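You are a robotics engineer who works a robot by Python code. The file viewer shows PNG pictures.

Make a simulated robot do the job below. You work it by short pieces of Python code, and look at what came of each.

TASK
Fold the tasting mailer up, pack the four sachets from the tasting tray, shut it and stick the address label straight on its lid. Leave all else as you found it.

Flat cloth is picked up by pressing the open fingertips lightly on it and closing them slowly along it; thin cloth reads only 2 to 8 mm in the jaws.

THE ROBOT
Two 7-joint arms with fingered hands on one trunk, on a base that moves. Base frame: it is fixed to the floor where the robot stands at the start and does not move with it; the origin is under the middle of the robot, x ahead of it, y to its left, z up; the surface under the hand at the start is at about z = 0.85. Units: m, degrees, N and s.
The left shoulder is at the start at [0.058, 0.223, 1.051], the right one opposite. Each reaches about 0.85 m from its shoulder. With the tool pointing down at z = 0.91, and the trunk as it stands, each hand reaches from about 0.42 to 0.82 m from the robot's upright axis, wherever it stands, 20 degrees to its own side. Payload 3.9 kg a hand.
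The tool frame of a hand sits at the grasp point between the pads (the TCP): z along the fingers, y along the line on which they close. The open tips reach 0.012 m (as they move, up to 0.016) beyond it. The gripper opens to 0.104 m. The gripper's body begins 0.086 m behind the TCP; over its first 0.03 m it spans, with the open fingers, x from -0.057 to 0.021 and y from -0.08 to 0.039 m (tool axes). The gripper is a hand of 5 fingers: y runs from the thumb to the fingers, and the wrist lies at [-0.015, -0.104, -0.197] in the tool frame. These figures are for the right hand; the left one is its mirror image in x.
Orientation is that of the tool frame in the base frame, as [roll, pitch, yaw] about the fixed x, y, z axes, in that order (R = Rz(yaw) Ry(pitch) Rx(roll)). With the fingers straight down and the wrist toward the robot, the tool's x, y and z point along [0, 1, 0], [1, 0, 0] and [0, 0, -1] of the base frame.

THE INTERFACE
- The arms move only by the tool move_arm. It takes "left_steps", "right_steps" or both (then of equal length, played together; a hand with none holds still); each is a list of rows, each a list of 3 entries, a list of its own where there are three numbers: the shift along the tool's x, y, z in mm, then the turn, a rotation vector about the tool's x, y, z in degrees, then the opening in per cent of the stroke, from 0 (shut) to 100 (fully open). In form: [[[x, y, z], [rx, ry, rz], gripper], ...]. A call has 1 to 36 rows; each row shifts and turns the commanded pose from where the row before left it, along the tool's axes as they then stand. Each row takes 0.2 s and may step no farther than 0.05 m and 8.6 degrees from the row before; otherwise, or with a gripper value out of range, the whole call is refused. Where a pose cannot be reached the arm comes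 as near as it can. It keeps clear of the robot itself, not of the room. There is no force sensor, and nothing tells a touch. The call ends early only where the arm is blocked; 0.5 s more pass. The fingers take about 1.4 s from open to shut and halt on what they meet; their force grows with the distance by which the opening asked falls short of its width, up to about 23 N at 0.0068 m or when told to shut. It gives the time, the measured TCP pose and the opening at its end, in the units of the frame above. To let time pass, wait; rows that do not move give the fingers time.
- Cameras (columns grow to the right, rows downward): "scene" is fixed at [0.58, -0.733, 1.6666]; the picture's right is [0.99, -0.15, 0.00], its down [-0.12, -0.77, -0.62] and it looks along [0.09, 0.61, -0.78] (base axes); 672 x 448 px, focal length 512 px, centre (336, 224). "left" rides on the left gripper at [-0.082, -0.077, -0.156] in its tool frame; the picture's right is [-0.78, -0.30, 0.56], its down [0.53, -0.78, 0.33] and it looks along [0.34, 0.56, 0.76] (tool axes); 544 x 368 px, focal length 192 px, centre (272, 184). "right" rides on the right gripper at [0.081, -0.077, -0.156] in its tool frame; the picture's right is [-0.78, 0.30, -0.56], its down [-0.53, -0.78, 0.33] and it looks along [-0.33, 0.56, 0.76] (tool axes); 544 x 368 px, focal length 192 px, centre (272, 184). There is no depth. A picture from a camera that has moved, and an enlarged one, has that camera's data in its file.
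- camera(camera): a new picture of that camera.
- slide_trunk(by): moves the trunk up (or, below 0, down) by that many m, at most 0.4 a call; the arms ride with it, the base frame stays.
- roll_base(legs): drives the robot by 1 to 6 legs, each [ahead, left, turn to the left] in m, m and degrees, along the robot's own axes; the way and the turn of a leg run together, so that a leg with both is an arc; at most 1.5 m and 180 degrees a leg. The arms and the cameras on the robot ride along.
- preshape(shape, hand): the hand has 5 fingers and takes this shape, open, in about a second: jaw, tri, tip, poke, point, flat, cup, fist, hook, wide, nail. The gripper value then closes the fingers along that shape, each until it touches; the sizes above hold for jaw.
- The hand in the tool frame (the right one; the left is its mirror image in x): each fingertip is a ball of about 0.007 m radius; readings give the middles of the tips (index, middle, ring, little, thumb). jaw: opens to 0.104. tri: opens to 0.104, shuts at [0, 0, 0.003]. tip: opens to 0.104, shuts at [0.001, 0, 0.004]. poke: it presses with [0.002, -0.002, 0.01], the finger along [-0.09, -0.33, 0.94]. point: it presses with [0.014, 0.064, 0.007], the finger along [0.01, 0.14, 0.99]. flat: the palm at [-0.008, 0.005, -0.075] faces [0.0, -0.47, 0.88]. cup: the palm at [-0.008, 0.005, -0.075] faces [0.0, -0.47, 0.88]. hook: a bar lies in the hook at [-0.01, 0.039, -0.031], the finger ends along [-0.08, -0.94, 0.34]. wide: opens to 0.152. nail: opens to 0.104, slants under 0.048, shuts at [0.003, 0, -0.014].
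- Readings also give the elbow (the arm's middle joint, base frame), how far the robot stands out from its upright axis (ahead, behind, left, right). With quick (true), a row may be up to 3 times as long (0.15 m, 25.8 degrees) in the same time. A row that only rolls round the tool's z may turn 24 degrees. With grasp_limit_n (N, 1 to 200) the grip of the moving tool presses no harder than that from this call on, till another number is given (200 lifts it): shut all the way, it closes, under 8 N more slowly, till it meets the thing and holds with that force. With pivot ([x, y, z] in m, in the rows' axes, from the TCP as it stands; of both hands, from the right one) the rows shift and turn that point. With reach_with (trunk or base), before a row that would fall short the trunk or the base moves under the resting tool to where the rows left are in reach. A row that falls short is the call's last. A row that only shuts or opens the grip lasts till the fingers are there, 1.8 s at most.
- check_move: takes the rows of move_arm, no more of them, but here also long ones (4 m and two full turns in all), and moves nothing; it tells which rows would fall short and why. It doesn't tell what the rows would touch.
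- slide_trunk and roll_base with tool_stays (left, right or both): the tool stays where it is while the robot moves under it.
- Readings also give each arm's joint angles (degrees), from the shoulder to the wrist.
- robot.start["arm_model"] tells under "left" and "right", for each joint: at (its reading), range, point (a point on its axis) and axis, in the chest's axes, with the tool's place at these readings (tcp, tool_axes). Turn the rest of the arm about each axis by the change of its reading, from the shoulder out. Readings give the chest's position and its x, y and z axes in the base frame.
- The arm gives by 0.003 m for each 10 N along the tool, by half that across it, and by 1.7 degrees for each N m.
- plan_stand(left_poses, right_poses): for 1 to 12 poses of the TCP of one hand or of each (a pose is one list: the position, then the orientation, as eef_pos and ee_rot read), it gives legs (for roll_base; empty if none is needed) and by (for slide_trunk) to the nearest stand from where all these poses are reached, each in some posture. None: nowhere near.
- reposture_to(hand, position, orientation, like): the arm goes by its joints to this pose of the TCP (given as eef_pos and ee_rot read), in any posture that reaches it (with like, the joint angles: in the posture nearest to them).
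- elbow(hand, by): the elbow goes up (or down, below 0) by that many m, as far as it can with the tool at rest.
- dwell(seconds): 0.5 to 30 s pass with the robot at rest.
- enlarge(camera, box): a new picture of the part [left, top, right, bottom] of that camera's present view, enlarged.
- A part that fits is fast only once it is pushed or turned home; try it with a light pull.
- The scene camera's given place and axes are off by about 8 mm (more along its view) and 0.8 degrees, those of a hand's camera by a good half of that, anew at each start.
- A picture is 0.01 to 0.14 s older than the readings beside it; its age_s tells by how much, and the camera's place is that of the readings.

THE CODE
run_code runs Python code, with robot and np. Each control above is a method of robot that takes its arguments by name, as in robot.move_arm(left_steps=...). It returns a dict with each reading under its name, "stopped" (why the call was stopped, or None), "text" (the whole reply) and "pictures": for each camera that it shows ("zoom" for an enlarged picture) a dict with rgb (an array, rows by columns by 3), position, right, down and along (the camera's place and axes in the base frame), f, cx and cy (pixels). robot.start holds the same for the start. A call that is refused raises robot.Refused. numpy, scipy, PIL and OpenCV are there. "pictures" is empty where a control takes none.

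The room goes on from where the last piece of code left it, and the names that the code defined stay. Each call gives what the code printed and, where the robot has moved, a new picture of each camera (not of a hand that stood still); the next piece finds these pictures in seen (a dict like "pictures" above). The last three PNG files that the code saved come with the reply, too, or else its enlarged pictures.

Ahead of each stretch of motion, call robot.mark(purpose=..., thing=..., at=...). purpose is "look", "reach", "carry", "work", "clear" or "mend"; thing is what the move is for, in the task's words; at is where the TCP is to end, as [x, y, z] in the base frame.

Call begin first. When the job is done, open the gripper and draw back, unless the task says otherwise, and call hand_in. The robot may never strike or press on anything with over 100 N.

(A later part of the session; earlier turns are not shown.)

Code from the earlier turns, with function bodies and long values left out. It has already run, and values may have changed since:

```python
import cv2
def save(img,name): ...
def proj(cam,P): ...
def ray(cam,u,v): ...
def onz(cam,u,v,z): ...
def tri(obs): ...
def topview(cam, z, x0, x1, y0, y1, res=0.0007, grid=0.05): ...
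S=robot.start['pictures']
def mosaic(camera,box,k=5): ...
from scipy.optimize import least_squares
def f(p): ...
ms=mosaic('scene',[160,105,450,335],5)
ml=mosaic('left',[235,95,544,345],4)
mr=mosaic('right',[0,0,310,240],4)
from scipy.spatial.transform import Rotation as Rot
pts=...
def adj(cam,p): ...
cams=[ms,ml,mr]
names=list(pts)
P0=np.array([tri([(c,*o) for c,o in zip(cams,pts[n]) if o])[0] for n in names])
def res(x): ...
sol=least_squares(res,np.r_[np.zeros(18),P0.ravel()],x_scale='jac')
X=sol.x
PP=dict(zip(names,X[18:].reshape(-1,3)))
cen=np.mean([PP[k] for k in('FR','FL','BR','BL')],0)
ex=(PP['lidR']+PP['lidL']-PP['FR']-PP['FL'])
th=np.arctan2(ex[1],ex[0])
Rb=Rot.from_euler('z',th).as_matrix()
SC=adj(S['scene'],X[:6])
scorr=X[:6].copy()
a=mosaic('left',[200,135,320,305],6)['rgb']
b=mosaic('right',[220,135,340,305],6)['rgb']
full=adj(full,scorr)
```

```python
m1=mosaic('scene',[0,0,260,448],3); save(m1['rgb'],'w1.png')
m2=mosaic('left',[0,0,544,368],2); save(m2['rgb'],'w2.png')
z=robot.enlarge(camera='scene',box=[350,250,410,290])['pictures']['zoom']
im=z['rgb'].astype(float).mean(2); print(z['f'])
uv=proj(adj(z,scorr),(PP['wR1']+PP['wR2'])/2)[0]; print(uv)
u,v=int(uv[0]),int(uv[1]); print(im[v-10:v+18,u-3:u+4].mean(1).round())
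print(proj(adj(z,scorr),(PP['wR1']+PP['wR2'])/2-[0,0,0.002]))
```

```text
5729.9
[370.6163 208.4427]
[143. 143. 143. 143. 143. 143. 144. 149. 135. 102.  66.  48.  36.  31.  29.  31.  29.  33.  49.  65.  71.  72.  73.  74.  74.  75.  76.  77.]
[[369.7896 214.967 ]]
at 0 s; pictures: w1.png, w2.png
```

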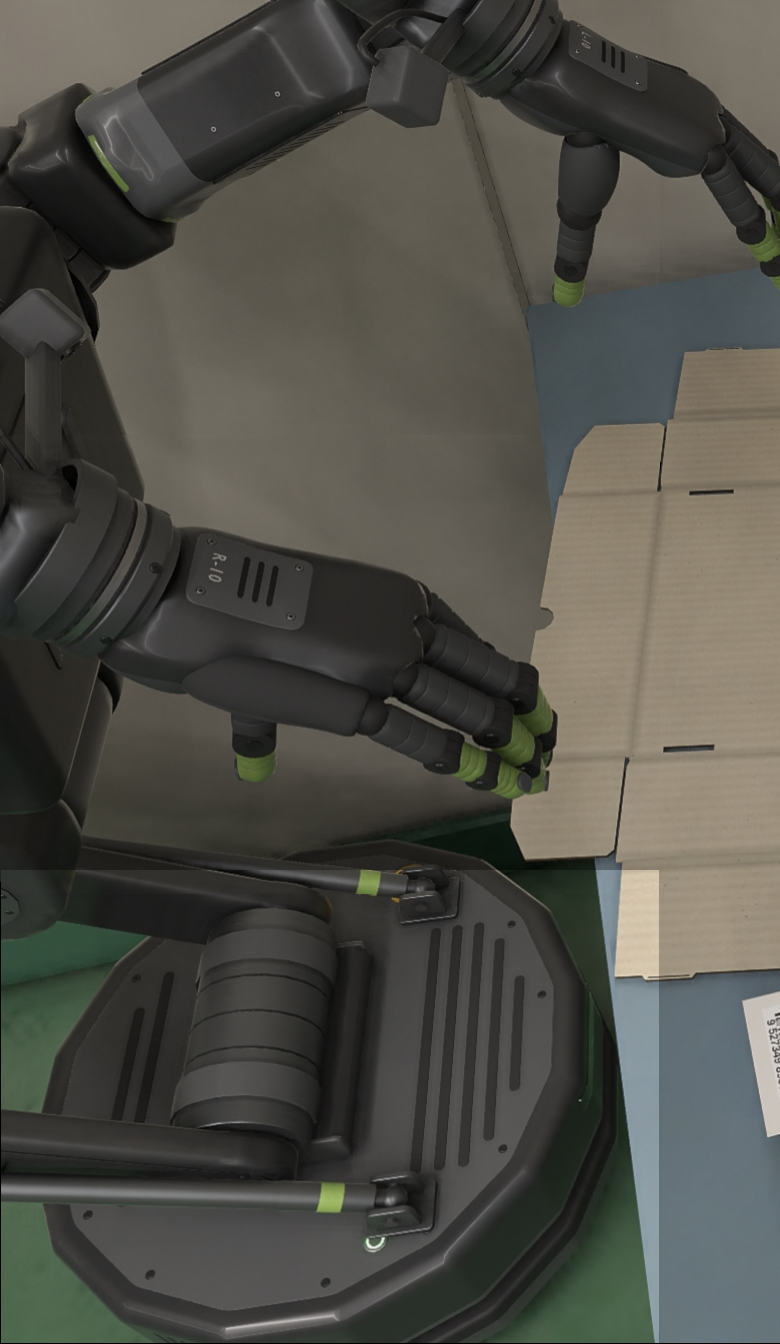

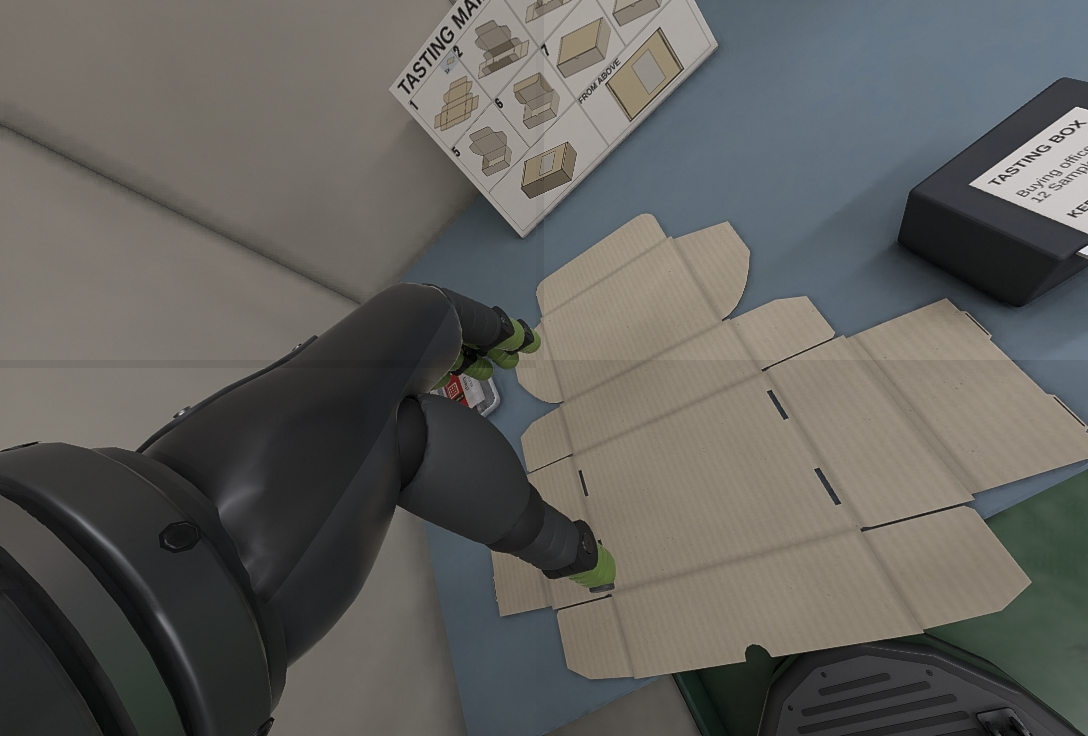

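```python
c1=adj(m1,scorr)
for u,v in[(0,997),(105,968)]: print('floor',onz(c1,u,v,0))
for u,v in[(372,842),(508,797)]: print('board top .08',onz(c1,u,v,0.08),onz(c1,u,v,0.1))
print('table corner',onz(c1,530,306,0.848))
c2=adj(m2,X[6:12])
print(onz(c2,428,530,0.848),onz(c2,468,735,0.848),onz(c2,405,278,0.848), onz(c2,700,735,0),onz(c2,672,675,0))
print(onz(SC,492,50,0.848))
# printer, label, tray
zp=adj(robot.enlarge(camera='scene',box=[230,280,380,410])['pictures']['zoom'],scorr)
MR=adj(mr,X[12:18]); ML=adj(ml,X[6:12])
for n,a,b in[('lab NL',(138,185),(1018,796)),('lab NR',(167,341),(1127,846)),('lab FL',(380,126),(1061,636)),('prn FL',(428,79),(1044,591)),('prn NL',(203,131),(985,718)),('strip L',(189,149),(1010,748)),('strip R',(228,352),(1147,819))]:
    print(n,tri([(zp,*a),(MR,*b)]))
print('lab FR',onz(zp,423,273,0.922))
print('prn bottom',onz(MR,950,768,0.848),onz(ML,857,104,0.848),onz(ML,1098,234,0.848),onz(zp,266,426,0.848),onz(zp,491,364,0.848))
AM=robot.start['arm_model']
def fk(h,q):
    m=AM[h]; R=np.eye(3); t=np.zeros(3); pts_=[]
    for i in range(7):
        p=R@np.array(m['point'][i])+t; a=R@np.array(m['axis'][i]); a/=np.linalg.norm(a); pts_.append(p)
        Ri=Rot.from_rotvec(a*np.radians(q[i]-m['at'][i])).as_matrix()
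        R=Ri@R; t=Ri@(t-p)+p
    return R@np.array(m['tcp'])+t, R@np.array(m['tool_axes']).T, np.array(pts_)
st=robot.start
Cp=np.array(st['chest position']);Ca=np.array(st['chest axes']).T
for h in('left','right'):
    p,R,J=fk(h,st[h+'_joint angles']); print(Cp+Ca@p,(Ca@R).round(2)); print(Cp+J@Ca.T)
```

```text
floor [-0.4819  0.2643  0.    ]
floor [-0.3667  0.2849  0.    ]
board top .08 [-0.0369  0.3626  0.08  ] [-0.0291  0.3487  0.1   ]
board top .08 [0.1228 0.4039 0.08  ] [0.1286 0.3895 0.1   ]
table corner [0.3374 0.349  0.848 ]
[0.6142 0.3769 0.848 ] [0.3629 0.3536 0.848 ] [1.1989 0.3476 0.848 ] [0.1128 0.4203 0.    ] [0.2422 0.432  0.    ]
[1.1952 0.4452 0.848 ]
lab NL (array([ 0.4924, -0.3544,  0.9232]), [np.float64(0.00028697937182631234), np.float64(0.0002869793718262877)])
lab NR (array([ 0.502 , -0.43  ,  0.9238]), [np.float64(0.0004072616633213157), np.float64(0.0004072616633212388)])
lab FL (array([ 0.6062, -0.3403,  0.9218]), [np.float64(0.0002715478268041964), np.float64(0.0002715478268041278)])
prn FL (array([ 0.6318, -0.3181,  0.919 ]), [np.float64(0.0005293320034173511), np.float64(0.0005293320034171849)])
prn NL (array([ 0.5258, -0.3231,  0.9137]), [np.float64(0.0036460606039083986), np.float64(0.0036460606039085673)])
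strip L (array([ 0.5165, -0.3392,  0.9221]), [np.float64(0.000389548786611418), np.float64(0.0003895487866115987)])
strip R (array([ 0.5272, -0.4385,  0.9223]), [np.float64(5.517910639287287e-05), np.float64(5.5179106392817545e-05)])
lab FR [ 0.6154 -0.4157  0.922 ]
prn bottom [ 0.5252 -0.3321  0.848 ] [ 0.6289 -0.317   0.848 ] [ 0.5241 -0.331   0.848 ] [ 0.5369 -0.4461  0.848 ] [ 0.6444 -0.4332  0.848 ]
[ 0.5037 -0.0252  1.1404] [[-0.  1.  0.]
 [ 1.  0. -0.]
 [-0.  0. -1.]]
[[ 0.0591  0.1524  1.0502]
 [ 0.0591  0.2219  1.0502]
 [ 0.1507  0.2331  1.084 ]
 [ 0.3631  0.2416  1.1725]
 [ 0.3873  0.1643  1.229 ]
 [ 0.3992 -0.0099  1.3376]
 [ 0.4323 -0.01    1.2936]]
[ 0.3718 -0.3045  1.1183] [[ 0.  1.  0.]
 [ 1. -0. -0.]
 [-0.  0. -1.]]
[[ 0.0591 -0.1546  1.0502]
 [ 0.059  -0.2242  1.0502]
 [ 0.0422 -0.3025  1.1073]
 [ 0.0193 -0.481   1.2507]
 [ 0.1022 -0.4372  1.2818]
 [ 0.2672 -0.3193  1.3155]
 [ 0.3003 -0.3193  1.2716]]
at 0 s; pictures: 106_zoom.png
```

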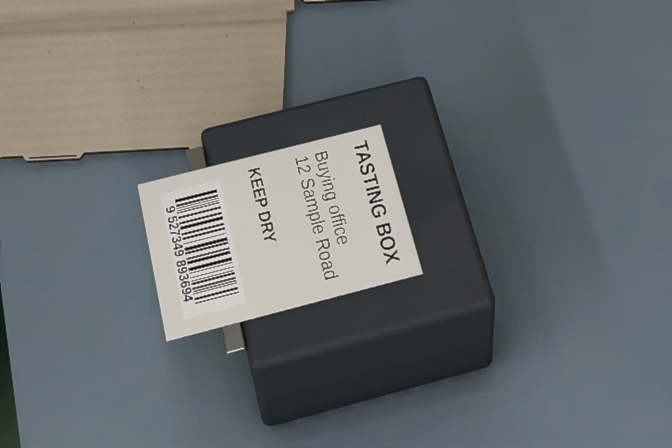

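```python
def pose(r,h): return np.array(r[h+'_eef_pos']), Rot.from_euler('xyz',r[h+'_ee_rot'],degrees=True).as_matrix()
hl=adj(mosaic('scene',[100,0,290,120],6),scorr); hr=adj(mosaic('scene',[0,130,200,280],6),scorr)
def draw(cam,P,col=(255,0,0),im=None,r=4):
    im=cam['rgb'].copy() if im is None else im
    for u,v in proj(cam,P): cv2.circle(im,(int(u),int(v)),r,col,1)
    return im
for h,c in(('left',hl),('right',hr)):
    p,R=pose(st,h); T=p+np.array(st[h+'_fingertips'])@R.T
    im=draw(c,T); sg=1 if h=='right' else -1
    x0=6*sg if h=='left' else -45
    for y in range(-140,81,20):
        for z in range(-220,21,20):
            u,v=proj(c,p+R@np.array([x0,y,z])/1000)[0]
            cv2.drawMarker(im,(int(u),int(v)),(0,255,255) if y and z%100 else (255,255,0),cv2.MARKER_CROSS,5,1)
    save(im,'h_%s.png'%h)
def onplane(cam,u,v,p0,n):
    d=ray(cam,u,v); return cam['position']+d*np.dot(p0-cam['position'],n)/np.dot(d,n)
p,R=pose(st,'left')
for n,(u,v),x in[('MCP',(408,138),-10),('PIP',(483,285),-8),('DIP',(527,352),-7),('tip',(552,383),-6),('thB',(150,100),-5),('thM',(138,250),-3),('thI',(120,362),-1),('thT',(117,410),0)]:
    q=onplane(hl,u+420,v+180,p+R[:,0]*x/1000,R[:,0]); print(n,(R.T@(q-p)*1000).round(1))
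```

```text
MCP [-10.   29.6 -76.7]
PIP [ -8.   42.4 -29.8]
DIP [-7.  51.3 -6.6]
tip [-6.  56.8  5.1]
thB [ -5.  -31.9 -90.4]
thM [ -3.  -44.4 -46.8]
thI [ -1.  -56.9 -11.5]
thT [  0.  -61.3   4.5]
at 0 s; pictures: h_left.png, h_right.png
```

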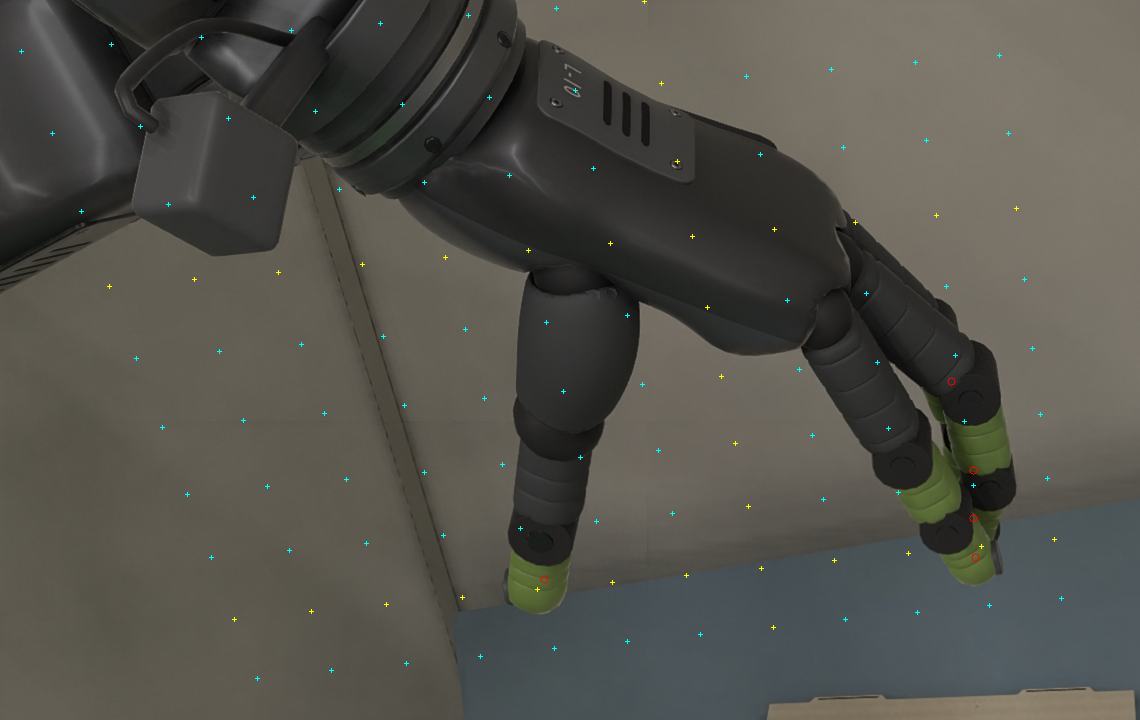

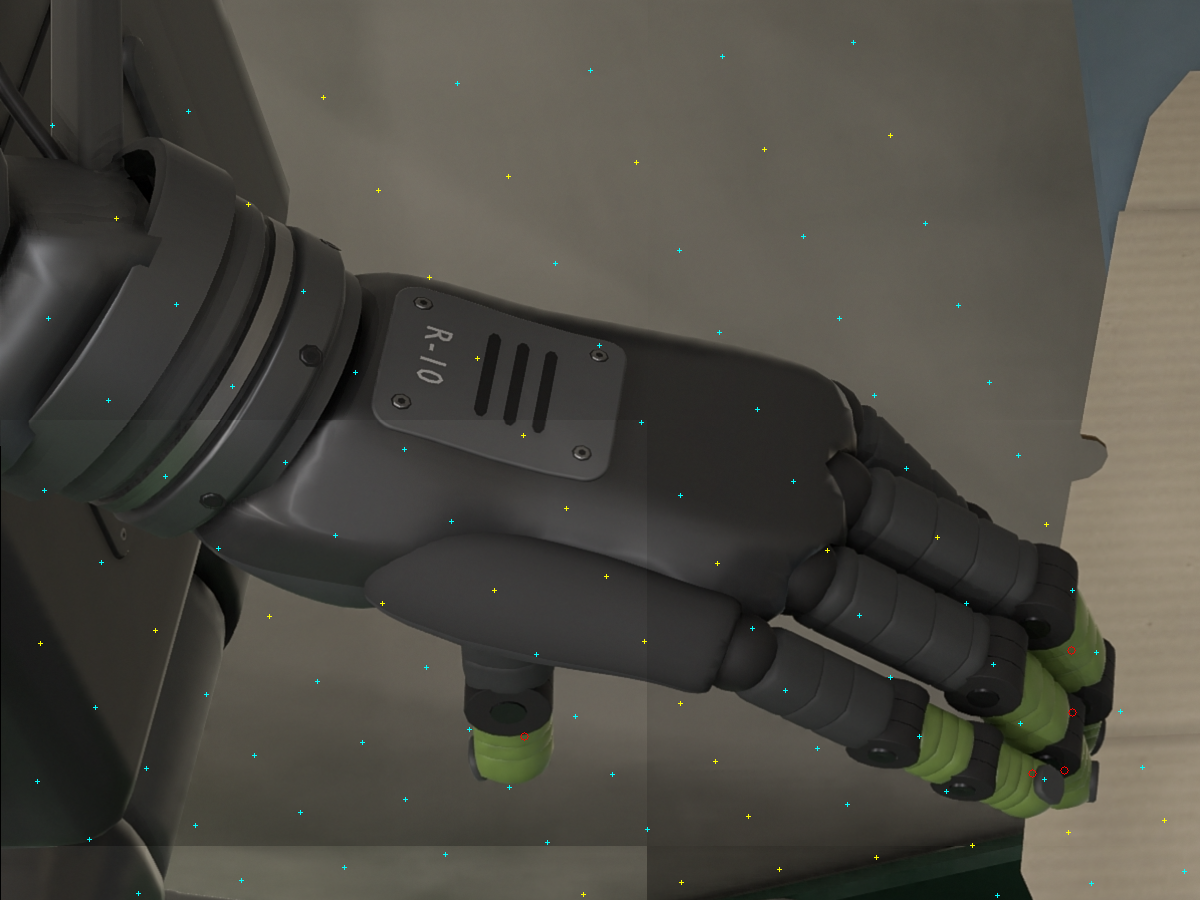

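```python
hl0=dict(hl); hr0=dict(hr)
for c in(hl0,hr0):
    for k in('position','right','down','along'): c[k]=S['scene'][k]
pL,RL=pose(st,'left'); pR,RR=pose(st,'right')
TL=pL+np.array(st['left_fingertips'])@RL.T; TR=pR+np.array(st['right_fingertips'])@RR.T
extra=[(hl0,TL[4],(539,586)),(hl0,TL[0],(971,561)),(hr0,TR[4],(514,748)),(hr0,TR[3],(1022,786))]
def res2(x):
    r=list(res(x))
    for c,P,uv in extra: r+=list((proj(adj(c,x[:6]),P)[0]-uv)/4)
    return np.array(r)
sol=least_squares(res2,X,x_scale='jac'); X=sol.x; scorr=X[:6].copy()
print(X[:18].reshape(3,6), sol.fun[-8:])
PP=dict(zip(names,X[18:].reshape(-1,3)))
cen=np.mean([PP[k] for k in('FR','FL','BR','BL')],0)
ex=(PP['lidR']+PP['lidL']-PP['FR']-PP['FL']); th=np.arctan2(ex[1],ex[0]); print(cen,np.degrees(th))
# hand camera corrections in the tool frame
hcorr={'left':(RL.T@X[6:9],RL.T@X[9:12]),'right':(RR.T@X[12:15],RR.T@X[15:18])}
Rz=lambda a:Rot.from_euler('z',a,degrees=True).as_matrix()
Ry=lambda a:Rot.from_euler('y',a,degrees=True).as_matrix()
Rx=lambda a:Rot.from_euler('x',a,degrees=True).as_matrix()
R0=np.array([[0,1,0],[1,0,0],[0,0,-1.]])
def ori(head=0,tilt=0,roll=0):
    # head: yaw of the hand; tilt: tool z swings forward; roll: about the heading (positive: tool z swings to the left)
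    return Rz(head)@Rx(roll)@Ry(-tilt)@R0
def ik(h,p,R,Cp,Ca,q0,wq=0.02,elb=None):
    pc=Ca.T@(p-Cp); Rc=Ca.T@R; lo,hi=np.array(AM[h]['range']).T
    def f(q):
        pp,RR_,J=fk(h,q); r=np.r_[(pp-pc)*1000,Rot.from_matrix(RR_@Rc.T).as_rotvec()*300,(q-q0)*wq]
        if elb is not None: r=np.r_[r,(Cp+Ca@J[3]-elb)*5]
        return r
    s=least_squares(f,np.clip(q0,lo+2.1,hi-2.1),bounds=(lo+2,hi-2)); J=fk(h,s.x)[2]
    return s.x,np.linalg.norm(s.fun[:6]),Cp+J@Ca.T
for stand in[(-0.10,-0.14,8,0.15),(-0.12,-0.16,10,0.10)]:
    Cp_=np.array([stand[0],stand[1],1.056+stand[3]])+Rz(stand[2])@[0.017,0,0]; Ca_=Rz(stand[2])@Ry(6)
    print(stand)
    Rf=ori(30,28); Rf2=ori(6,28)
    for h,n,p,R in[('left','hold',[0.53,0.02,0.86],ori(-10)),('left','back',[0.55,0.05,0.86],ori(0)),('left','side',np.array([0.345,0.21,0.835])-Rf2@[0,.104,-.038],Rf2),('left','roll',[0.42,0.10,0.87],ori(-84)),
                   ('right','front',np.array([0.372,-0.08,0.835])-Rf@[0,.104,-.038],Rf),('right','side',np.array([0.40,-0.25,0.835])-Rf2@[0,.104,-.038],Rf2),('right','roll',[0.44,-0.14,0.87],ori(96)),('right','pull',[0.62,-0.11,0.98],ori(60,0,0)@Rot.from_euler('x',0).as_matrix())]:
        sg=1 if h=='left' else -1
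        q,e,J=ik(h,np.array(p),R,Cp_,Ca_,np.array([20,25,0,90,0,-40*1,0.]),0.002,elb=Cp_+Ca_@[0.05,0.36*sg,-0.25])
        print(h,n,q.round(0),round(e,1),'elbow',J[3].round(2),'wrist',J[5].round(2))
```

```text
[[-0.0016 -0.001  -0.0052 -0.0004  0.0029 -0.0004]
 [ 0.0018  0.0019 -0.0036  0.0009  0.0014  0.0042]
 [ 0.0026  0.0011  0.0054 -0.0018 -0.0046 -0.0016]] [-0.148  -0.2822  0.0625  0.4638 -0.0547 -0.2148  0.4445 -0.1978]
[ 0.5122 -0.0181  0.8526] -5.360725290067699
(-0.1, -0.14, 8, 0.15)
left hold [ 49.   7. -32.  74.  20. -72.  11.] 0.0 elbow [0.15 0.15 0.98] wrist [0.43 0.05 1.06]
left back [ 52.   7. -31.  69.  15. -72.  19.] 0.0 elbow [0.16 0.15 0.99] wrist [0.45 0.06 1.06]
left side [-21.  32.  -8. 114. -19. -23.  49.] 0.0 elbow [-0.21  0.25  0.94] wrist [0.09 0.2  0.88]
left roll [ 49.  20. -21.  73.  66. -98. -70.] 0.0 elbow [0.13 0.22 0.99] wrist [0.42 0.21 1.07]
right front [  3.  27. -50. 111. -34. -38.  56.] 0.0 elbow [ 0.   -0.48  0.9 ] wrist [ 0.16 -0.22  0.88]
right side [ -6.  35. -40. 116. -45. -50.  77.] 0.0 elbow [-0.03 -0.53  0.93] wrist [ 0.14 -0.29  0.88]
right roll [ 47.  14. -27.  79.  62. -92. -56.] 0.0 elbow [ 0.22 -0.39  0.97] wrist [ 0.47 -0.24  1.07]
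right pull [ 79.   2. -28.  35.  51. -74. -38.] 0.0 elbow [ 0.3  -0.31  1.12] wrist [ 0.58 -0.21  1.18]
(-0.12, -0.16, 10, 0.1)
left hold [ 57.   5. -31.  69.  23. -75.   8.] 0.0 elbow [0.15 0.13 0.96] wrist [0.43 0.05 1.06]
left back [ 60.   5. -30.  63.  18. -74.  15.] 0.0 elbow [0.16 0.13 0.97] wrist [0.45 0.06 1.06]
left side [-16.  30.  -2. 119.   6. -30.  23.] 0.0 elbow [-0.22  0.22  0.88] wrist [0.09 0.2  0.88]
left roll [  58.   18.  -22.   66.   68. -102.  -71.] 0.0 elbow [0.14 0.21 0.97] wrist [0.42 0.21 1.07]
right front [  6.  24. -47. 118. -25. -46.  47.] 0.0 elbow [ 0.01 -0.49  0.85] wrist [ 0.16 -0.22  0.88]
right side [ -4.  33. -36. 124. -37. -57.  66.] 0.0 elbow [-0.03 -0.54  0.87] wrist [ 0.14 -0.29  0.88]
right roll [ 53.  13. -26.  78.  63. -95. -52.] 0.0 elbow [ 0.23 -0.39  0.95] wrist [ 0.47 -0.24  1.07]
right pull [ 91.  -1. -25.  17.  50. -73. -43.] 0.1 elbow [ 0.29 -0.3   1.14] wrist [ 0.58 -0.21  1.18]
at 0 s; pictures: none, as the robot has not moved
```

```python
def show(r):
    global last
    if 'left_eef_pos' in r: last=r
    print('t',r.get('time_s'),'stopped',r.get('stopped'))
    for h in('left','right'):
        print(h,r[h+'_eef_pos'],r[h+'_ee_rot'],'w',r[h+'_gripper_width'],r[h+'_shape'],'q',r[h+'_joint angles'],'elb',r[h+'_elbow'])
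robot.mark(purpose='reach',thing='tasting mailer',at=[0.53,0.02,0.865])
r=robot.roll_base(legs=[[-0.085,-0.135,8]]); show(r)
r=robot.slide_trunk(by=0.14,tool_stays='both'); print(r['text']); show(r)
```

```text
t 2.1 stopped None
left [0.425, -0.0975, 1.14] [-179.9, 0.0, 97.8] w 0.1037 jaw q [119.8, 6.5, -61.3, 81.9, 68.1, -112.7, 66.7] elb [0.2459, 0.1475, 1.174]
right [0.3333, -0.3929, 1.1175] [-179.7, -0.1, 97.6] w 0.1037 jaw q [25.9, 127.2, 19.6, 120.0, 118.8, -69.3, 37.9] elb [0.0041, -0.6138, 1.2513]
time_s: 4.8
left_eef_pos: [0.4254, -0.0982, 1.1383]
left_ee_rot: [-179.9, -0.1, 97.8]
left_gripper_width: 0.1037
left_shape: jaw
left_fingertips: [[-0.0057, 0.058, 0.0036], [0.0111, 0.0585, 0.0032], [0.0278, 0.06, -0.0008], [0.0443, 0.057, -0.0187], [0.0005, -0.0587, 0.0016]]
left_joint angles: [97.5, 11.8, -72.3, 91.6, 59.7, -100.2, 72.4]
left_elbow: [0.221, 0.1749, 1.2371]
right_eef_pos: [0.3327, -0.3921, 1.1141]
right_ee_rot: [-179.7, -0.1, 97.6]
right_gripper_width: 0.1034
right_shape: jaw
right_fingertips: [[0.0059, 0.0581, 0.0024], [-0.0103, 0.0586, 0.0038], [-0.0283, 0.0584, 0.0005], [-0.0427, 0.0573, -0.0195], [0.0004, -0.0592, 0.002]]
right_joint angles: [3.9, 124.7, 7.5, 132.3, 92.2, -48.3, 54.6]
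right_elbow: [0.0181, -0.6259, 1.3876]
trunk travel left (down, up): [-0.315, 0.076]
robot x, y, heading: [-0.0791, -0.1394, 7.9]
stands out: [0.58, 0.36, 0.336, 0.574]
chest position: [-0.0997, -0.1462, 1.1979]
chest axes: [[0.9904, 0.1361, -0.0249], [-0.1361, 0.9907, 0.0016], [0.0249, 0.0018, 0.9997]]
t 4.8 stopped None
left [0.4254, -0.0982, 1.1383] [-179.9, -0.1, 97.8] w 0.1037 jaw q [97.5, 11.8, -72.3, 91.6, 59.7, -100.2, 72.4] elb [0.221, 0.1749, 1.2371]
right [0.3327, -0.3921, 1.1141] [-179.7, -0.1, 97.6] w 0.1034 jaw q [3.9, 124.7, 7.5, 132.3, 92.2, -48.3, 54.6] elb [0.0181, -0.6259, 1.3876]
at 5 s; pictures: scene, right, left
```

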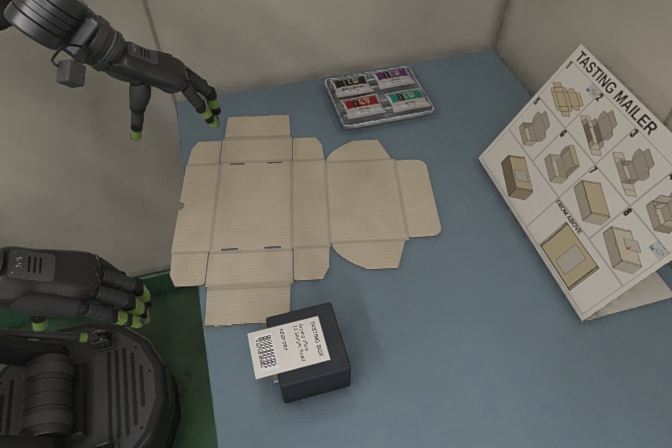

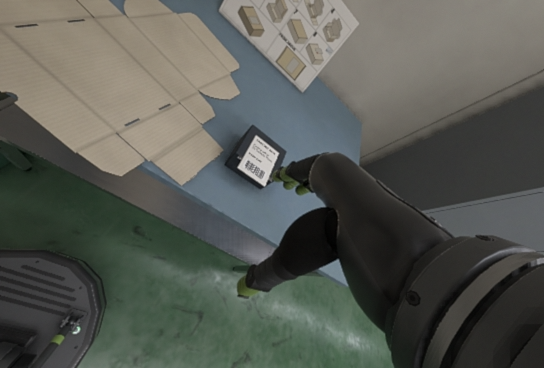

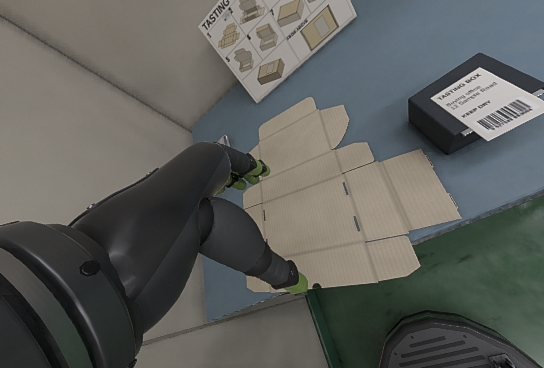

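```python
robot.mark(purpose='reach',thing='tasting mailer',at=[0.27,-0.13,0.83])
r=robot.preshape(shape='flat',hand='right'); show(r); print(r['right_fingertips'])
def fix(cam,name):
    if name=='scene': return adj(cam,scorr)
    p,R=pose(last,name); dp,dr=hcorr[name]; return adj(cam,np.r_[R@dp,R@dr])
def look(name,box,k=4): return fix(mosaic(name,box,k),name)
c=look('scene',[0,220,200,360],5); p,R=pose(last,'right')
save(draw(c,p+np.array(last['right_fingertips'])@R.T),'a.png')
c=look('left',[200,90,480,320],4)
save(draw(c,np.array(list(PP.values()))),'b.png')
```

```text
t 5.7 stopped None
left [0.4253, -0.0983, 1.1388] [-179.9, -0.1, 97.8] w 0.1037 jaw q [97.6, 11.7, -72.3, 91.6, 59.7, -100.2, 72.4] elb [0.221, 0.1749, 1.2371]
right [0.3328, -0.3919, 1.1159] [-179.7, -0.1, 97.6] w 0.0 flat q [3.9, 124.7, 7.5, 132.3, 92.3, -48.3, 54.6] elb [0.0181, -0.6259, 1.3876]
[[0.0118, 0.0946, -0.0227], [-0.0099, 0.1027, -0.0151], [-0.0326, 0.0958, -0.0208], [-0.0536, 0.0732, -0.0335], [0.0492, 0.0514, -0.0437]]
at 6 s; pictures: scene, right, a.png, b.png
```

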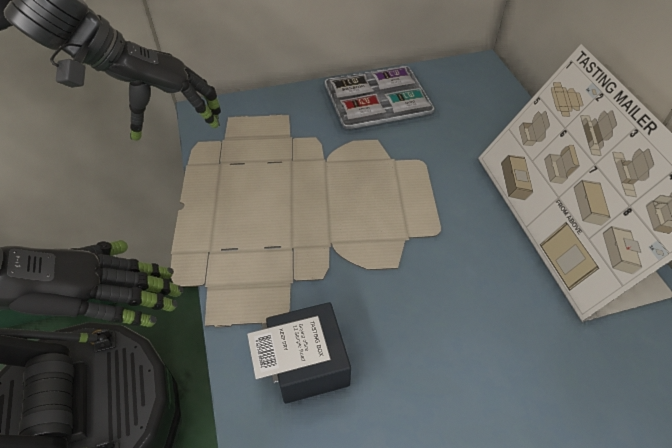

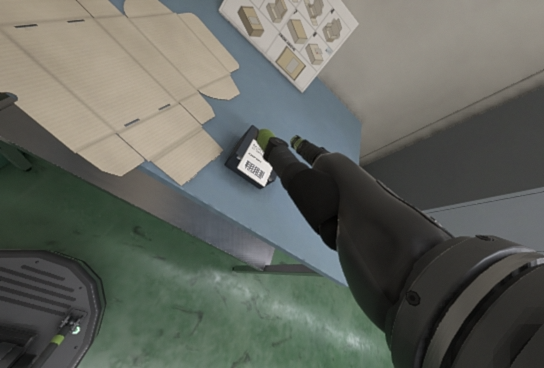

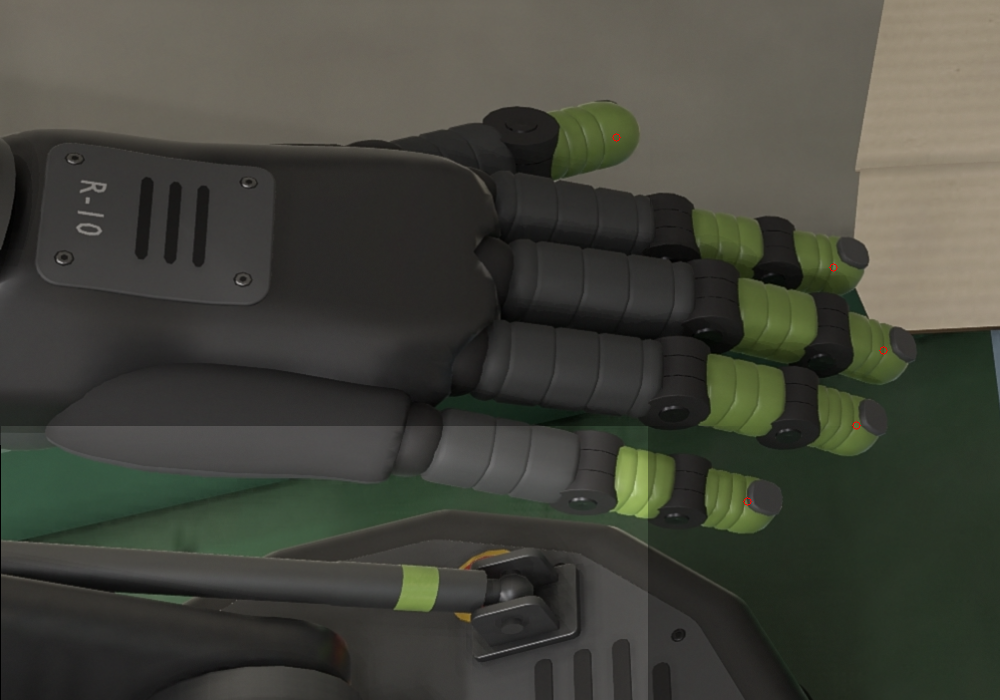

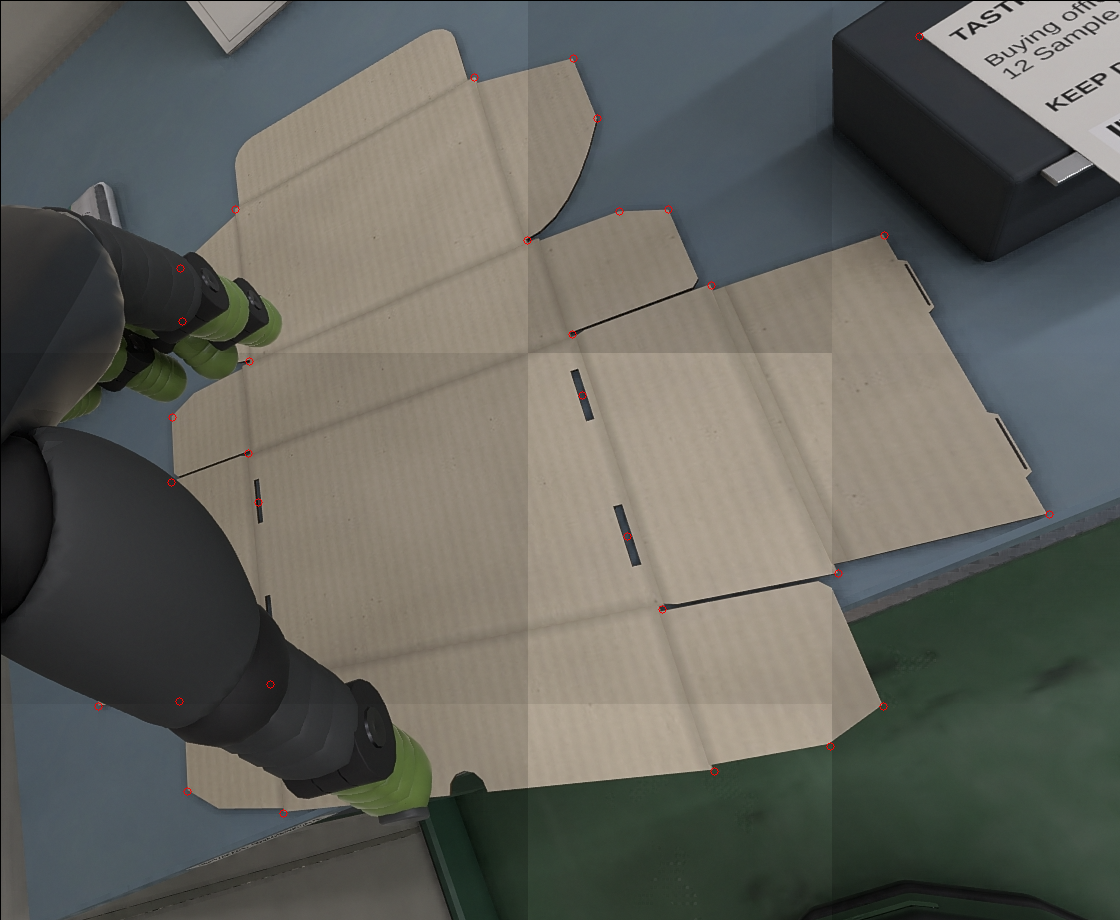

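```python
A_=np.array
def mirror(poly): return [(x,-y) for x,y in poly][::-1]
earF=[(-83,120.5),(-83,192),(-87,196),(-136.5,196),(-149.2,170.6),(-149.2,120.5)]
earB=[(-x,y) for x,y in earF][::-1]
wing=[(158,111.5),(160,124),(167,139),(181,154),(200,167),(223.5,179),(280,179),(303,111.5)]
rect=lambda x0,x1,y0,y1:[(x0,y0),(x1,y0),(x1,y1),(x0,y1)]
PAN={'base':(None,None,None,rect(-81,81,-122.5,122.5)),
'front':('base',(-81,0),(0,1,0),rect(-154.5,-81,-121.3,121.3)),
'back':('base',(81,0),(0,-1,0),rect(81,157,-121,121)),
'lid':('back',(157,0),(0,-1,0),rect(157,310.5,-113,113)),
'tuck':('lid',(310.5,0),(0,-1,0),[(310.5,-109),(360,-109),(373,-103),(378,-90),(378,90),(373,103),(360,109),(310.5,109)])}
for s,sg in(('L',1),('R',-1)):
    m=(lambda p:p) if sg>0 else mirror
    PAN['eF'+s]=('front',(0,120.5*sg),(sg,0,0),m(earF)); PAN['eB'+s]=('back',(0,120.5*sg),(sg,0,0),m(earB))
    PAN['w'+s]=('lid',(0,111.5*sg),(sg,0,0),m(wing))
    PAN['s'+s]=('base',(0,122.5*sg),(sg,0,0),m(rect(-80.5,80.5,122.5,200)))
    PAN['t'+s]=('s'+s,(0,200*sg),(sg,0,0),m(rect(-73,73,200,207)))
    PAN['i'+s]=('t'+s,(0,207*sg),(sg,0,0),m(rect(-73,73,207,279.5)))
TH=0.0026
box={'c':A_([cen[0],cen[1],0.8523]),'yaw':np.degrees(th),'a':{}}
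def B(x,y,z,b=None):
    b=b or box; return b['c']+Rz(b['yaw'])@A_([x,y,z])/1000
def toB(P,b=None):
    b=b or box; return (A_(P)-b['c'])@Rz(b['yaw'])*1000
def frames(b):
    F={'base':(Rz(b['yaw']),b['c']-[0,0,TH/2])}
    if b.get('tilt'):
        R,t=F['base']; h=A_([0.081,0,0]); Ri=Ry(b['tilt']); F['base']=(R@Ri,t+R@(h-Ri@h))
    for n,(par,hp,ax,poly) in PAN.items():
        if par is None: continue
        R,t=F[par]; h=A_([*hp,0])/1000; Ri=Rot.from_rotvec(A_(ax)*np.radians(b['a'].get(n,0))).as_matrix()
        F[n]=(R@Ri,t+R@(h-Ri@h))
    return F
def pw(F,n,x,y,z=0): return F[n][1]+F[n][0]@A_([x,y,z])/1000
def withang(b=None,**kw):
    b=b or box; c=dict(b); c['a']=dict(b['a'])
    for k,v in kw.items():
        if k=='tilt': c['tilt']=v
        else: c['a'][k]=v
    return c
def pdist(F,n,C,r):
    R,t=F[n]; q=(C-t)@R*1000; poly=A_(PAN[n][3],float); a=poly; b=np.roll(poly,-1,0); e=b-a
    d=q[:,None,:2]-a[None]; s=np.clip((d*e).sum(-1)/(e*e).sum(-1),0,1); dd=np.linalg.norm(d-s[...,None]*e,axis=-1).min(1)
    cr=e[None,:,0]*d[...,1]-e[None,:,1]*d[...,0]; ins=(cr>=0).all(1)|(cr<=0).all(1); dd[ins]=0
    return np.hypot(dd,np.maximum(np.abs(q[:,2])-TH*500,0))-r*1000, q
MCP=A_([[8,28,-78],[-11,30,-81],[-29,28,-78],[-46,20,-74.]]); FL=[(46,25,15),(50,29,17),(47,27,15),(36,20,14)]
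TIPS={'flat':A_([[11.8,94.6,-22.7],[-9.9,102.7,-15.1],[-32.6,95.8,-20.8],[-53.6,73.2,-33.5],[49.2,51.4,-43.7]]),
'open':A_([[6,59,3],[-11,59,4],[-28,60,0],[-43,57,-19],[0,-60,2.]]),'shut':A_([[6,7,4],[-11,7,4],[-27,8,0],[-42,10,-12],[0,-8,3.]])}
def tipsof(shape,g=100):
    if shape=='jaw': return TIPS['shut']+(TIPS['open']-TIPS['shut'])*g/100
    return TIPS[shape]
_hc={}
def handS(h,shape,g=100):
    key=(h,shape,round(g))
    if key in _hc: return _hc[key]
    T=tipsof(shape,g); out=[]
    def cap(a,b,r0,r1,nm,n=None):
        n=n or max(2,int(np.linalg.norm(b-a)/6)+1)
        for s in np.linspace(0,1,n): out.append((*(a+(b-a)*s),r0+(r1-r0)*s,nm))
    def chain(a,t,l1,l2,out_):
        d=np.linalg.norm(t-a); u=(t-a)/d; w=out_-u*(out_@u); w/=np.linalg.norm(w)
        if d>=l1+l2: return a+u*d*l1/(l1+l2)
        x=(d*d+l1*l1-l2*l2)/(2*d); return a+u*x+w*np.sqrt(max(l1*l1-x*x,0))
    for i,nm in enumerate(['idx','mid','ring','lit']):
        l=FL[i]; u=T[i]-MCP[i]; P=chain(MCP[i],T[i],l[0],l[1]+l[2],A_([0,u[2],-u[1]]))
        D=T[i]+(P-T[i])*l[2]/(l[1]+l[2])
        cap(MCP[i],P,10,10,nm+'1'); cap(P,D,9.5,9.5,nm+'2'); cap(D,T[i],8.5,7.5,nm+'T')
    tb=A_([6,-30,-92.]); u=T[4]-tb; P=chain(tb,T[4],46,53,A_([0,-u[2],u[1]])); D=T[4]+(P-T[4])*0.3
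    cap(tb,P,17,13,'th1'); cap(P,D,10.5,10,'th2'); cap(D,T[4],9,8,'thT')
    W=A_([-15,-104,-197.]); ax=A_([0,.602,.799])
    for x in(4,-18,-40): cap(A_([x*0.7-5,-38,-116.]),A_([x,14,-84.]),20,17,'palm')
    cap(W,W+ax*65,48,42,'wrist',5); cap(A_([88,-86,-168.]),A_([88,-86,-168.]),26,26,'cam',1); cap(A_([80,-86,-175.]),W+ax*40,12,12,'cam',5)
    C=A_([o[:3] for o in out])/1000; r_=A_([o[3] for o in out])/1000
    if h=='left': C[:,0]*=-1
    _hc[key]=(C,r_,[o[4] for o in out]); return _hc[key]
def handW(h,p,R,shape,g=100):
    C,r_,n=handS(h,shape,g); return p+C@R.T,r_,n
ZT=0.8497
def boxsd(C,lo,hi): 
    q=np.maximum(lo-C,C-hi); return np.linalg.norm(np.maximum(q,0),axis=1)+np.minimum(q.max(1),0)
def envd(C,r_):
    Ct=(C-[0.377,0,0])@Rz(6.45); o={}
    o['table']=boxsd(Ct,A_([0,-2,0.7]),A_([2,2,ZT]))-r_
    o['wall']=(0.352-Ct[:,1])-r_
    Cq=(C-[0.526,-0.330,0])@Rz(7); o['printer']=np.minimum(boxsd(Cq,A_([0,-0.118,0.8]),A_([0.11,0,0.924])),boxsd(Cq,A_([-0.036,-0.10,0.918]),A_([0.0,-0.015,0.926])))-r_
    return o
def clear(h,p,R,shape,g,b,lim=12,other=None):
    C,r_,n=handW(h,p,R,shape,g); F=frames(b); o=[]
    for k in PAN:
        d,q=pdist(F,k,C,r_); i=d.argmin()
        if d[i]<lim: o.append('%s:%s %.0f(%.0f,%.0f)'%(k,n[i],d[i],q[i,0],q[i,1]))
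    for k,d in envd(C,r_).items():
        i=d.argmin()
        if d[i]*1000<lim*1.5: o.append('%s:%s %.0f'%(k,n[i],d[i]*1000))
    if other is not None:
        C2,r2,n2=other; D=np.linalg.norm(C[:,None]-C2[None],axis=-1)-r_[:,None]-r2[None]; i,j=np.unravel_index(D.argmin(),D.shape)
        if D[i,j]<0.04: o.append('HANDS %s-%s %.0f'%(n[i],n2[j],D[i,j]*1000))
    return ' | '.join(o)
def pad(h,tip,head,pitch,roll=0):
    # flat hand: middle fingertip at tip; fingers heading head, pitch below horizontal; roll about the fingers (positive: left side up)
    R=Rz(head)@Ry(pitch)@Rx(roll)@Ry(-42)@R0; t=TIPS['flat'][1]/1000*([-1,1,1] if h=='left' else 1)
    return A_(tip)-R@t,R
def chest(): return A_(last['chest position']),A_(last['chest axes']).T
Lhold=(B(35,30,10.5),ori(box['yaw']-5)); LS=handW('left',*Lhold,'jaw',45)
def frontpose(a,r=60,off=9.5):
    F=frames(withang(front=a)); tip=pw(F,'front',-81-r,-65,-off)
    return pad('right',tip,25,np.interp(a,[0,30,90,130],[-3,0,22,40]))
q=A_([3,27,-50,111,-34,-38,56.]); Cp,Ca=chest()
for a in[0,15,30,45,60,75,90,105,120,135]:
    p,R=frontpose(a); b=withang(front=a); q,e,J=ik('right',p,R,Cp,Ca,q)
    print(a,clear('right',p,R,'flat',100,b,other=LS),'||',clear('left',*Lhold,'jaw',45,b),q.round(),round(e,1),J[3].round(2))
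qL,e,J=ik('left',*Lhold,Cp,Ca,A_([55,10,-35,65,20,-70,12.])); print(qL.round(),e,J[3],J[5])
```

```text
0 front:mid2 -0(-156,-74) | eFR:litT 8(-154,-123) | table:midT 11 || base:midT -1(66,38) | back:midT 9(66,38) | table:midT 2 [  1.  21. -58. 100. -76. -40.  93.] 0.0 [-0.01 -0.46  0.89]
15 front:ringT 0(-137,-89) | eFR:litT 9(-146,-120) | table:midT 13 || base:midT -1(66,38) | back:midT 9(66,38) | table:midT 2 [  2.  22. -58. 105. -69. -42.  85.] 0.0 [-0.01 -0.46  0.89]
30 front:ringT -1(-138,-89) | eFR:litT 10(-144,-120) || base:midT -1(66,38) | back:midT 9(66,38) | table:midT 2 [  3.  23. -58. 109. -61. -44.  79.] 0.0 [ 0.   -0.47  0.89]
45 front:ringT -2(-139,-89) | eFR:litT 8(-145,-120) || base:midT -1(66,38) | back:midT 9(66,38) | table:midT 2 [  7.  25. -59. 116. -45. -51.  67.] 0.0 [ 0.02 -0.48  0.9 ]
60 front:ringT -3(-140,-89) | eFR:litT 7(-145,-120) || base:midT -1(66,38) | back:midT 9(66,38) | table:midT 2 [ 12.  25. -59. 120. -32. -58.  59.] 0.0 [ 0.05 -0.48  0.9 ]
75 front:ringT -4(-142,-89) | eFR:litT 7(-147,-120) || base:midT -1(66,38) | back:midT 9(66,38) | table:midT 2 [ 17.  25. -58. 123. -20. -66.  53.] 0.0 [ 0.08 -0.47  0.91]
90 front:ringT -3(-144,-89) | eFR:litT 8(-148,-120) || base:midT -1(66,38) | back:midT 9(66,38) | table:midT 2 [ 22.  24. -56. 124. -10. -73.  48.] 0.0 [ 0.1  -0.46  0.91]
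105 front:ringT -3(-146,-89) | eFR:litT 10(-150,-119) || base:midT -1(66,38) | back:midT 9(66,38) | table:midT 2 [ 27.  22. -53. 122.   1. -80.  44.] 0.0 [ 0.13 -0.45  0.92]
120 front:ringT -1(-148,-88) || base:midT -1(66,38) | back:midT 9(66,38) | table:midT 2 [ 32.  20. -51. 119.  11. -86.  41.] 0.0 [ 0.15 -0.44  0.94]
135 front:midT 1(-141,-65) || base:midT -1(66,38) | front:th1 7(-174,31) | back:midT 9(66,38) | table:midT 2 [ 35.  19. -49. 115.  16. -89.  39.] 0.0 [ 0.17 -0.43  0.94]
[ 52.   5. -35.  62.  24. -67.  11.] 0.0009632878800529109 [0.1676 0.1373 1.0042] [0.4498 0.0421 1.06  ]
at 6 s; pictures: none, as the robot has not moved
```

```python
from scipy.spatial.transform import Slerp
cmd={}; grip={'left':100,'right':100}
def eul(R): return [float(v) for v in Rot.from_matrix(R).as_euler('xyz',degrees=True)]
def L_(p): return [round(float(v),4) for v in p]
def jointpath(h,q1,shape,g=100,b=None,n=10):
    q0=A_(last[h+'_joint angles']); Cp,Ca=chest()
    for s in np.linspace(0,1,n+1):
        p,R,J=fk(h,q0+(q1-q0)*s); p=Cp+Ca@p; R=Ca@R
        print(round(s,1),p.round(3),(Cp+Ca@J[3]).round(2),clear(h,p,R,shape,g,b or box,lim=35))
def repost(h,p,R,like):
    r=robot.reposture_to(hand=h,position=L_(p),orientation=eul(R),like=[float(v) for v in like]); cmd[h]=(A_(p),R); show(r); return r
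def resample(start,keys,v=40,w=7.5,n=None):
    # keys: (p,R[,g]); returns evenly timed poses along the polyline
    K=[start]; 
    for k in keys: K.append((A_(k[0],float),k[1],k[2] if len(k)>2 else K[-1][2]))
    d=[0]
    for a,b in zip(K[:-1],K[1:]):
        d.append(d[-1]+max(np.linalg.norm(b[0]-a[0])*1000/v,np.degrees(Rot.from_matrix(a[1].T@b[1]).magnitude())/w,abs(b[2]-a[2])/25,1e-6))
    n=n or max(1,int(np.ceil(d[-1]-1e-6))); ts=np.linspace(0,d[-1],n+1)[1:]; ts[-1]=d[-1]
    sl=Slerp(d,Rot.from_matrix([k[1] for k in K])); P=A_([k[0] for k in K]); G=[k[2] for k in K]
    return [(A_([np.interp(t,d,P[:,i]) for i in range(3)]),sl(t).as_matrix(),float(np.interp(t,d,G))) for t in ts]
def now(h): return (*cmd[h],grip[h])
def plan(h,*legs,start=None):
    out=[]; s=start or now(h)
    for leg in legs:
        keys,v,w=(list(leg)+[40,7.5][len(leg)-1:])[:3]
        out+=resample(s,keys,v,w); s=out[-1]
    return out
def torows(start,P):
    p,R=start[:2]; rows=[]
    for q,Q,g in P:
        rows.append([[round(float(v),3) for v in R.T@(q-p)*1000],[round(float(v),4) for v in np.degrees(Rot.from_matrix(R.T@Q).as_rotvec())],round(float(g),1)]); p,R=q,Q
    return rows
def run(left=None,right=None,**kw):
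    P={h:list(v) for h,v in(('left',left),('right',right)) if v}; n=max(len(v) for v in P.values())
    for h in P: P[h]+=[P[h][-1]]*(n-len(P[h]))
    for i in range(0,n,36):
        a={h+'_steps':torows(cmd[h],P[h][i:i+36]) for h in P}
        r=robot.move_arm(**a,**kw)
        for h in P: e=P[h][i:i+36][-1]; cmd[h]=e[:2]; grip[h]=e[2]
        if r['stopped']: 
            print(r['text'][:600]); break
    show(r)
    for h in P:
        p,R=pose(r,h); print(h,'err mm',((p-cmd[h][0])*1000).round(1),'deg',np.degrees(Rot.from_matrix(R@cmd[h][1].T).as_rotvec()).round(1),'tips',(A_(r[h+'_fingertips'])*1000).round(1).tolist())
    if r['stopped']:
        for h in P: cmd[h]=pose(r,h)
    return r
def check(left=None,right=None):
    P={h:list(v) for h,v in(('left',left),('right',right)) if v}; n=max(len(v) for v in P.values())
    k=int(np.ceil(n/36))
    for h in P: P[h]+=[P[h][-1]]*(n-len(P[h])); P[h]=P[h][::-1][::k][::-1]
    r=robot.check_move(**{h+'_steps':torows(cmd[h],P[h]) for h in P}); print(r['text'][:900]); return r
def sim(h,P,every=3):
    q=A_(last[h+'_joint angles']); Cp,Ca=chest()
    for i,(p,R,g) in enumerate(P):
        q,e,J=ik(h,p,R,Cp,Ca,q)
        if i%every==0 or i==len(P)-1 or e>1: print(i,q.round(),round(e,1),'elb',J[3].round(2),'wr',J[5].round(2))
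def frontpose(a,off=10.5):
    F=frames(withang(front=a)); tip=pw(F,'front',-81-np.interp(a,[0,45,80],[60,58,55]),-65,-off)
    return pad('right',tip,25,np.interp(a,[0,30,90,130],[-3,0,22,40]))
pL=Lhold[0]+[-0.005,0,0.06]; qL=ik('left',pL,Lhold[1],Cp,Ca,A_([55,15,-45,62,32,-65,15.]))[0]; print(qL.round())
jointpath('left',qL,'jaw')
p0,R0f=frontpose(0,22); pR=p0+Rz(25)@A_([-0.075,0,0])+[0,0,0.03]
qR=ik('right',pR,R0f,Cp,Ca,A_([0,30,-55,110,-70,-45,90.]))[0]; print(qR.round())
jointpath('right',qR,'flat')
```

```text
[ 60.  11. -44.  68.  33. -73.  18.]
0.0 [ 0.423 -0.097  1.141] [0.22 0.17 1.24] 
0.1 [ 0.439 -0.098  1.13 ] [0.22 0.17 1.22] 
0.2 [ 0.455 -0.095  1.117] [0.22 0.17 1.2 ] 
0.3 [ 0.471 -0.09   1.103] [0.22 0.17 1.18] 
0.4 [ 0.487 -0.083  1.085] [0.22 0.17 1.16] 
0.5 [ 0.502 -0.073  1.065] [0.22 0.17 1.14] 
0.6 [ 0.515 -0.061  1.043] [0.21 0.17 1.12] 
0.7 [ 0.527 -0.046  1.017] [0.21 0.17 1.1 ] 
0.8 [ 0.536 -0.03   0.988] [0.2  0.17 1.08] 
0.9 [ 0.542 -0.011  0.957] [0.19 0.17 1.06] 
1.0 [0.545 0.009 0.923] [0.18 0.17 1.04] 
[ -6.  29. -62. 111. -80. -47.  93.]
0.0 [ 0.331 -0.391  1.118] [ 0.02 -0.62  1.39] 
0.1 [ 0.365 -0.434  1.081] [ 0.03 -0.65  1.34] 
0.2 [ 0.388 -0.467  1.032] [ 0.03 -0.67  1.28] 
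0.3 [ 0.399 -0.487  0.975] [ 0.03 -0.68  1.23] 
0.4 [ 0.4   -0.49   0.914] [ 0.03 -0.68  1.17] printer:idxT 48
0.5 [ 0.392 -0.472  0.855] [ 0.03 -0.67  1.11] table:midT 43 | printer:idxT 30
0.6 [ 0.375 -0.433  0.804] [ 0.02 -0.65  1.06] table:midT -4
0.7 [ 0.351 -0.375  0.765] [ 0.01 -0.63  1.01] table:midT -28
0.8 [ 0.32  -0.299  0.745] [-0.01 -0.59  0.97] table:midT -0
0.9 [ 0.283 -0.211  0.747] [-0.02 -0.55  0.93] eFR:midT 22(-148,-194) | table:midT 36
1.0 [ 0.237 -0.118  0.776] [-0.04 -0.5   0.9 ]
at 6 s; pictures: none, as the robot has not moved
```

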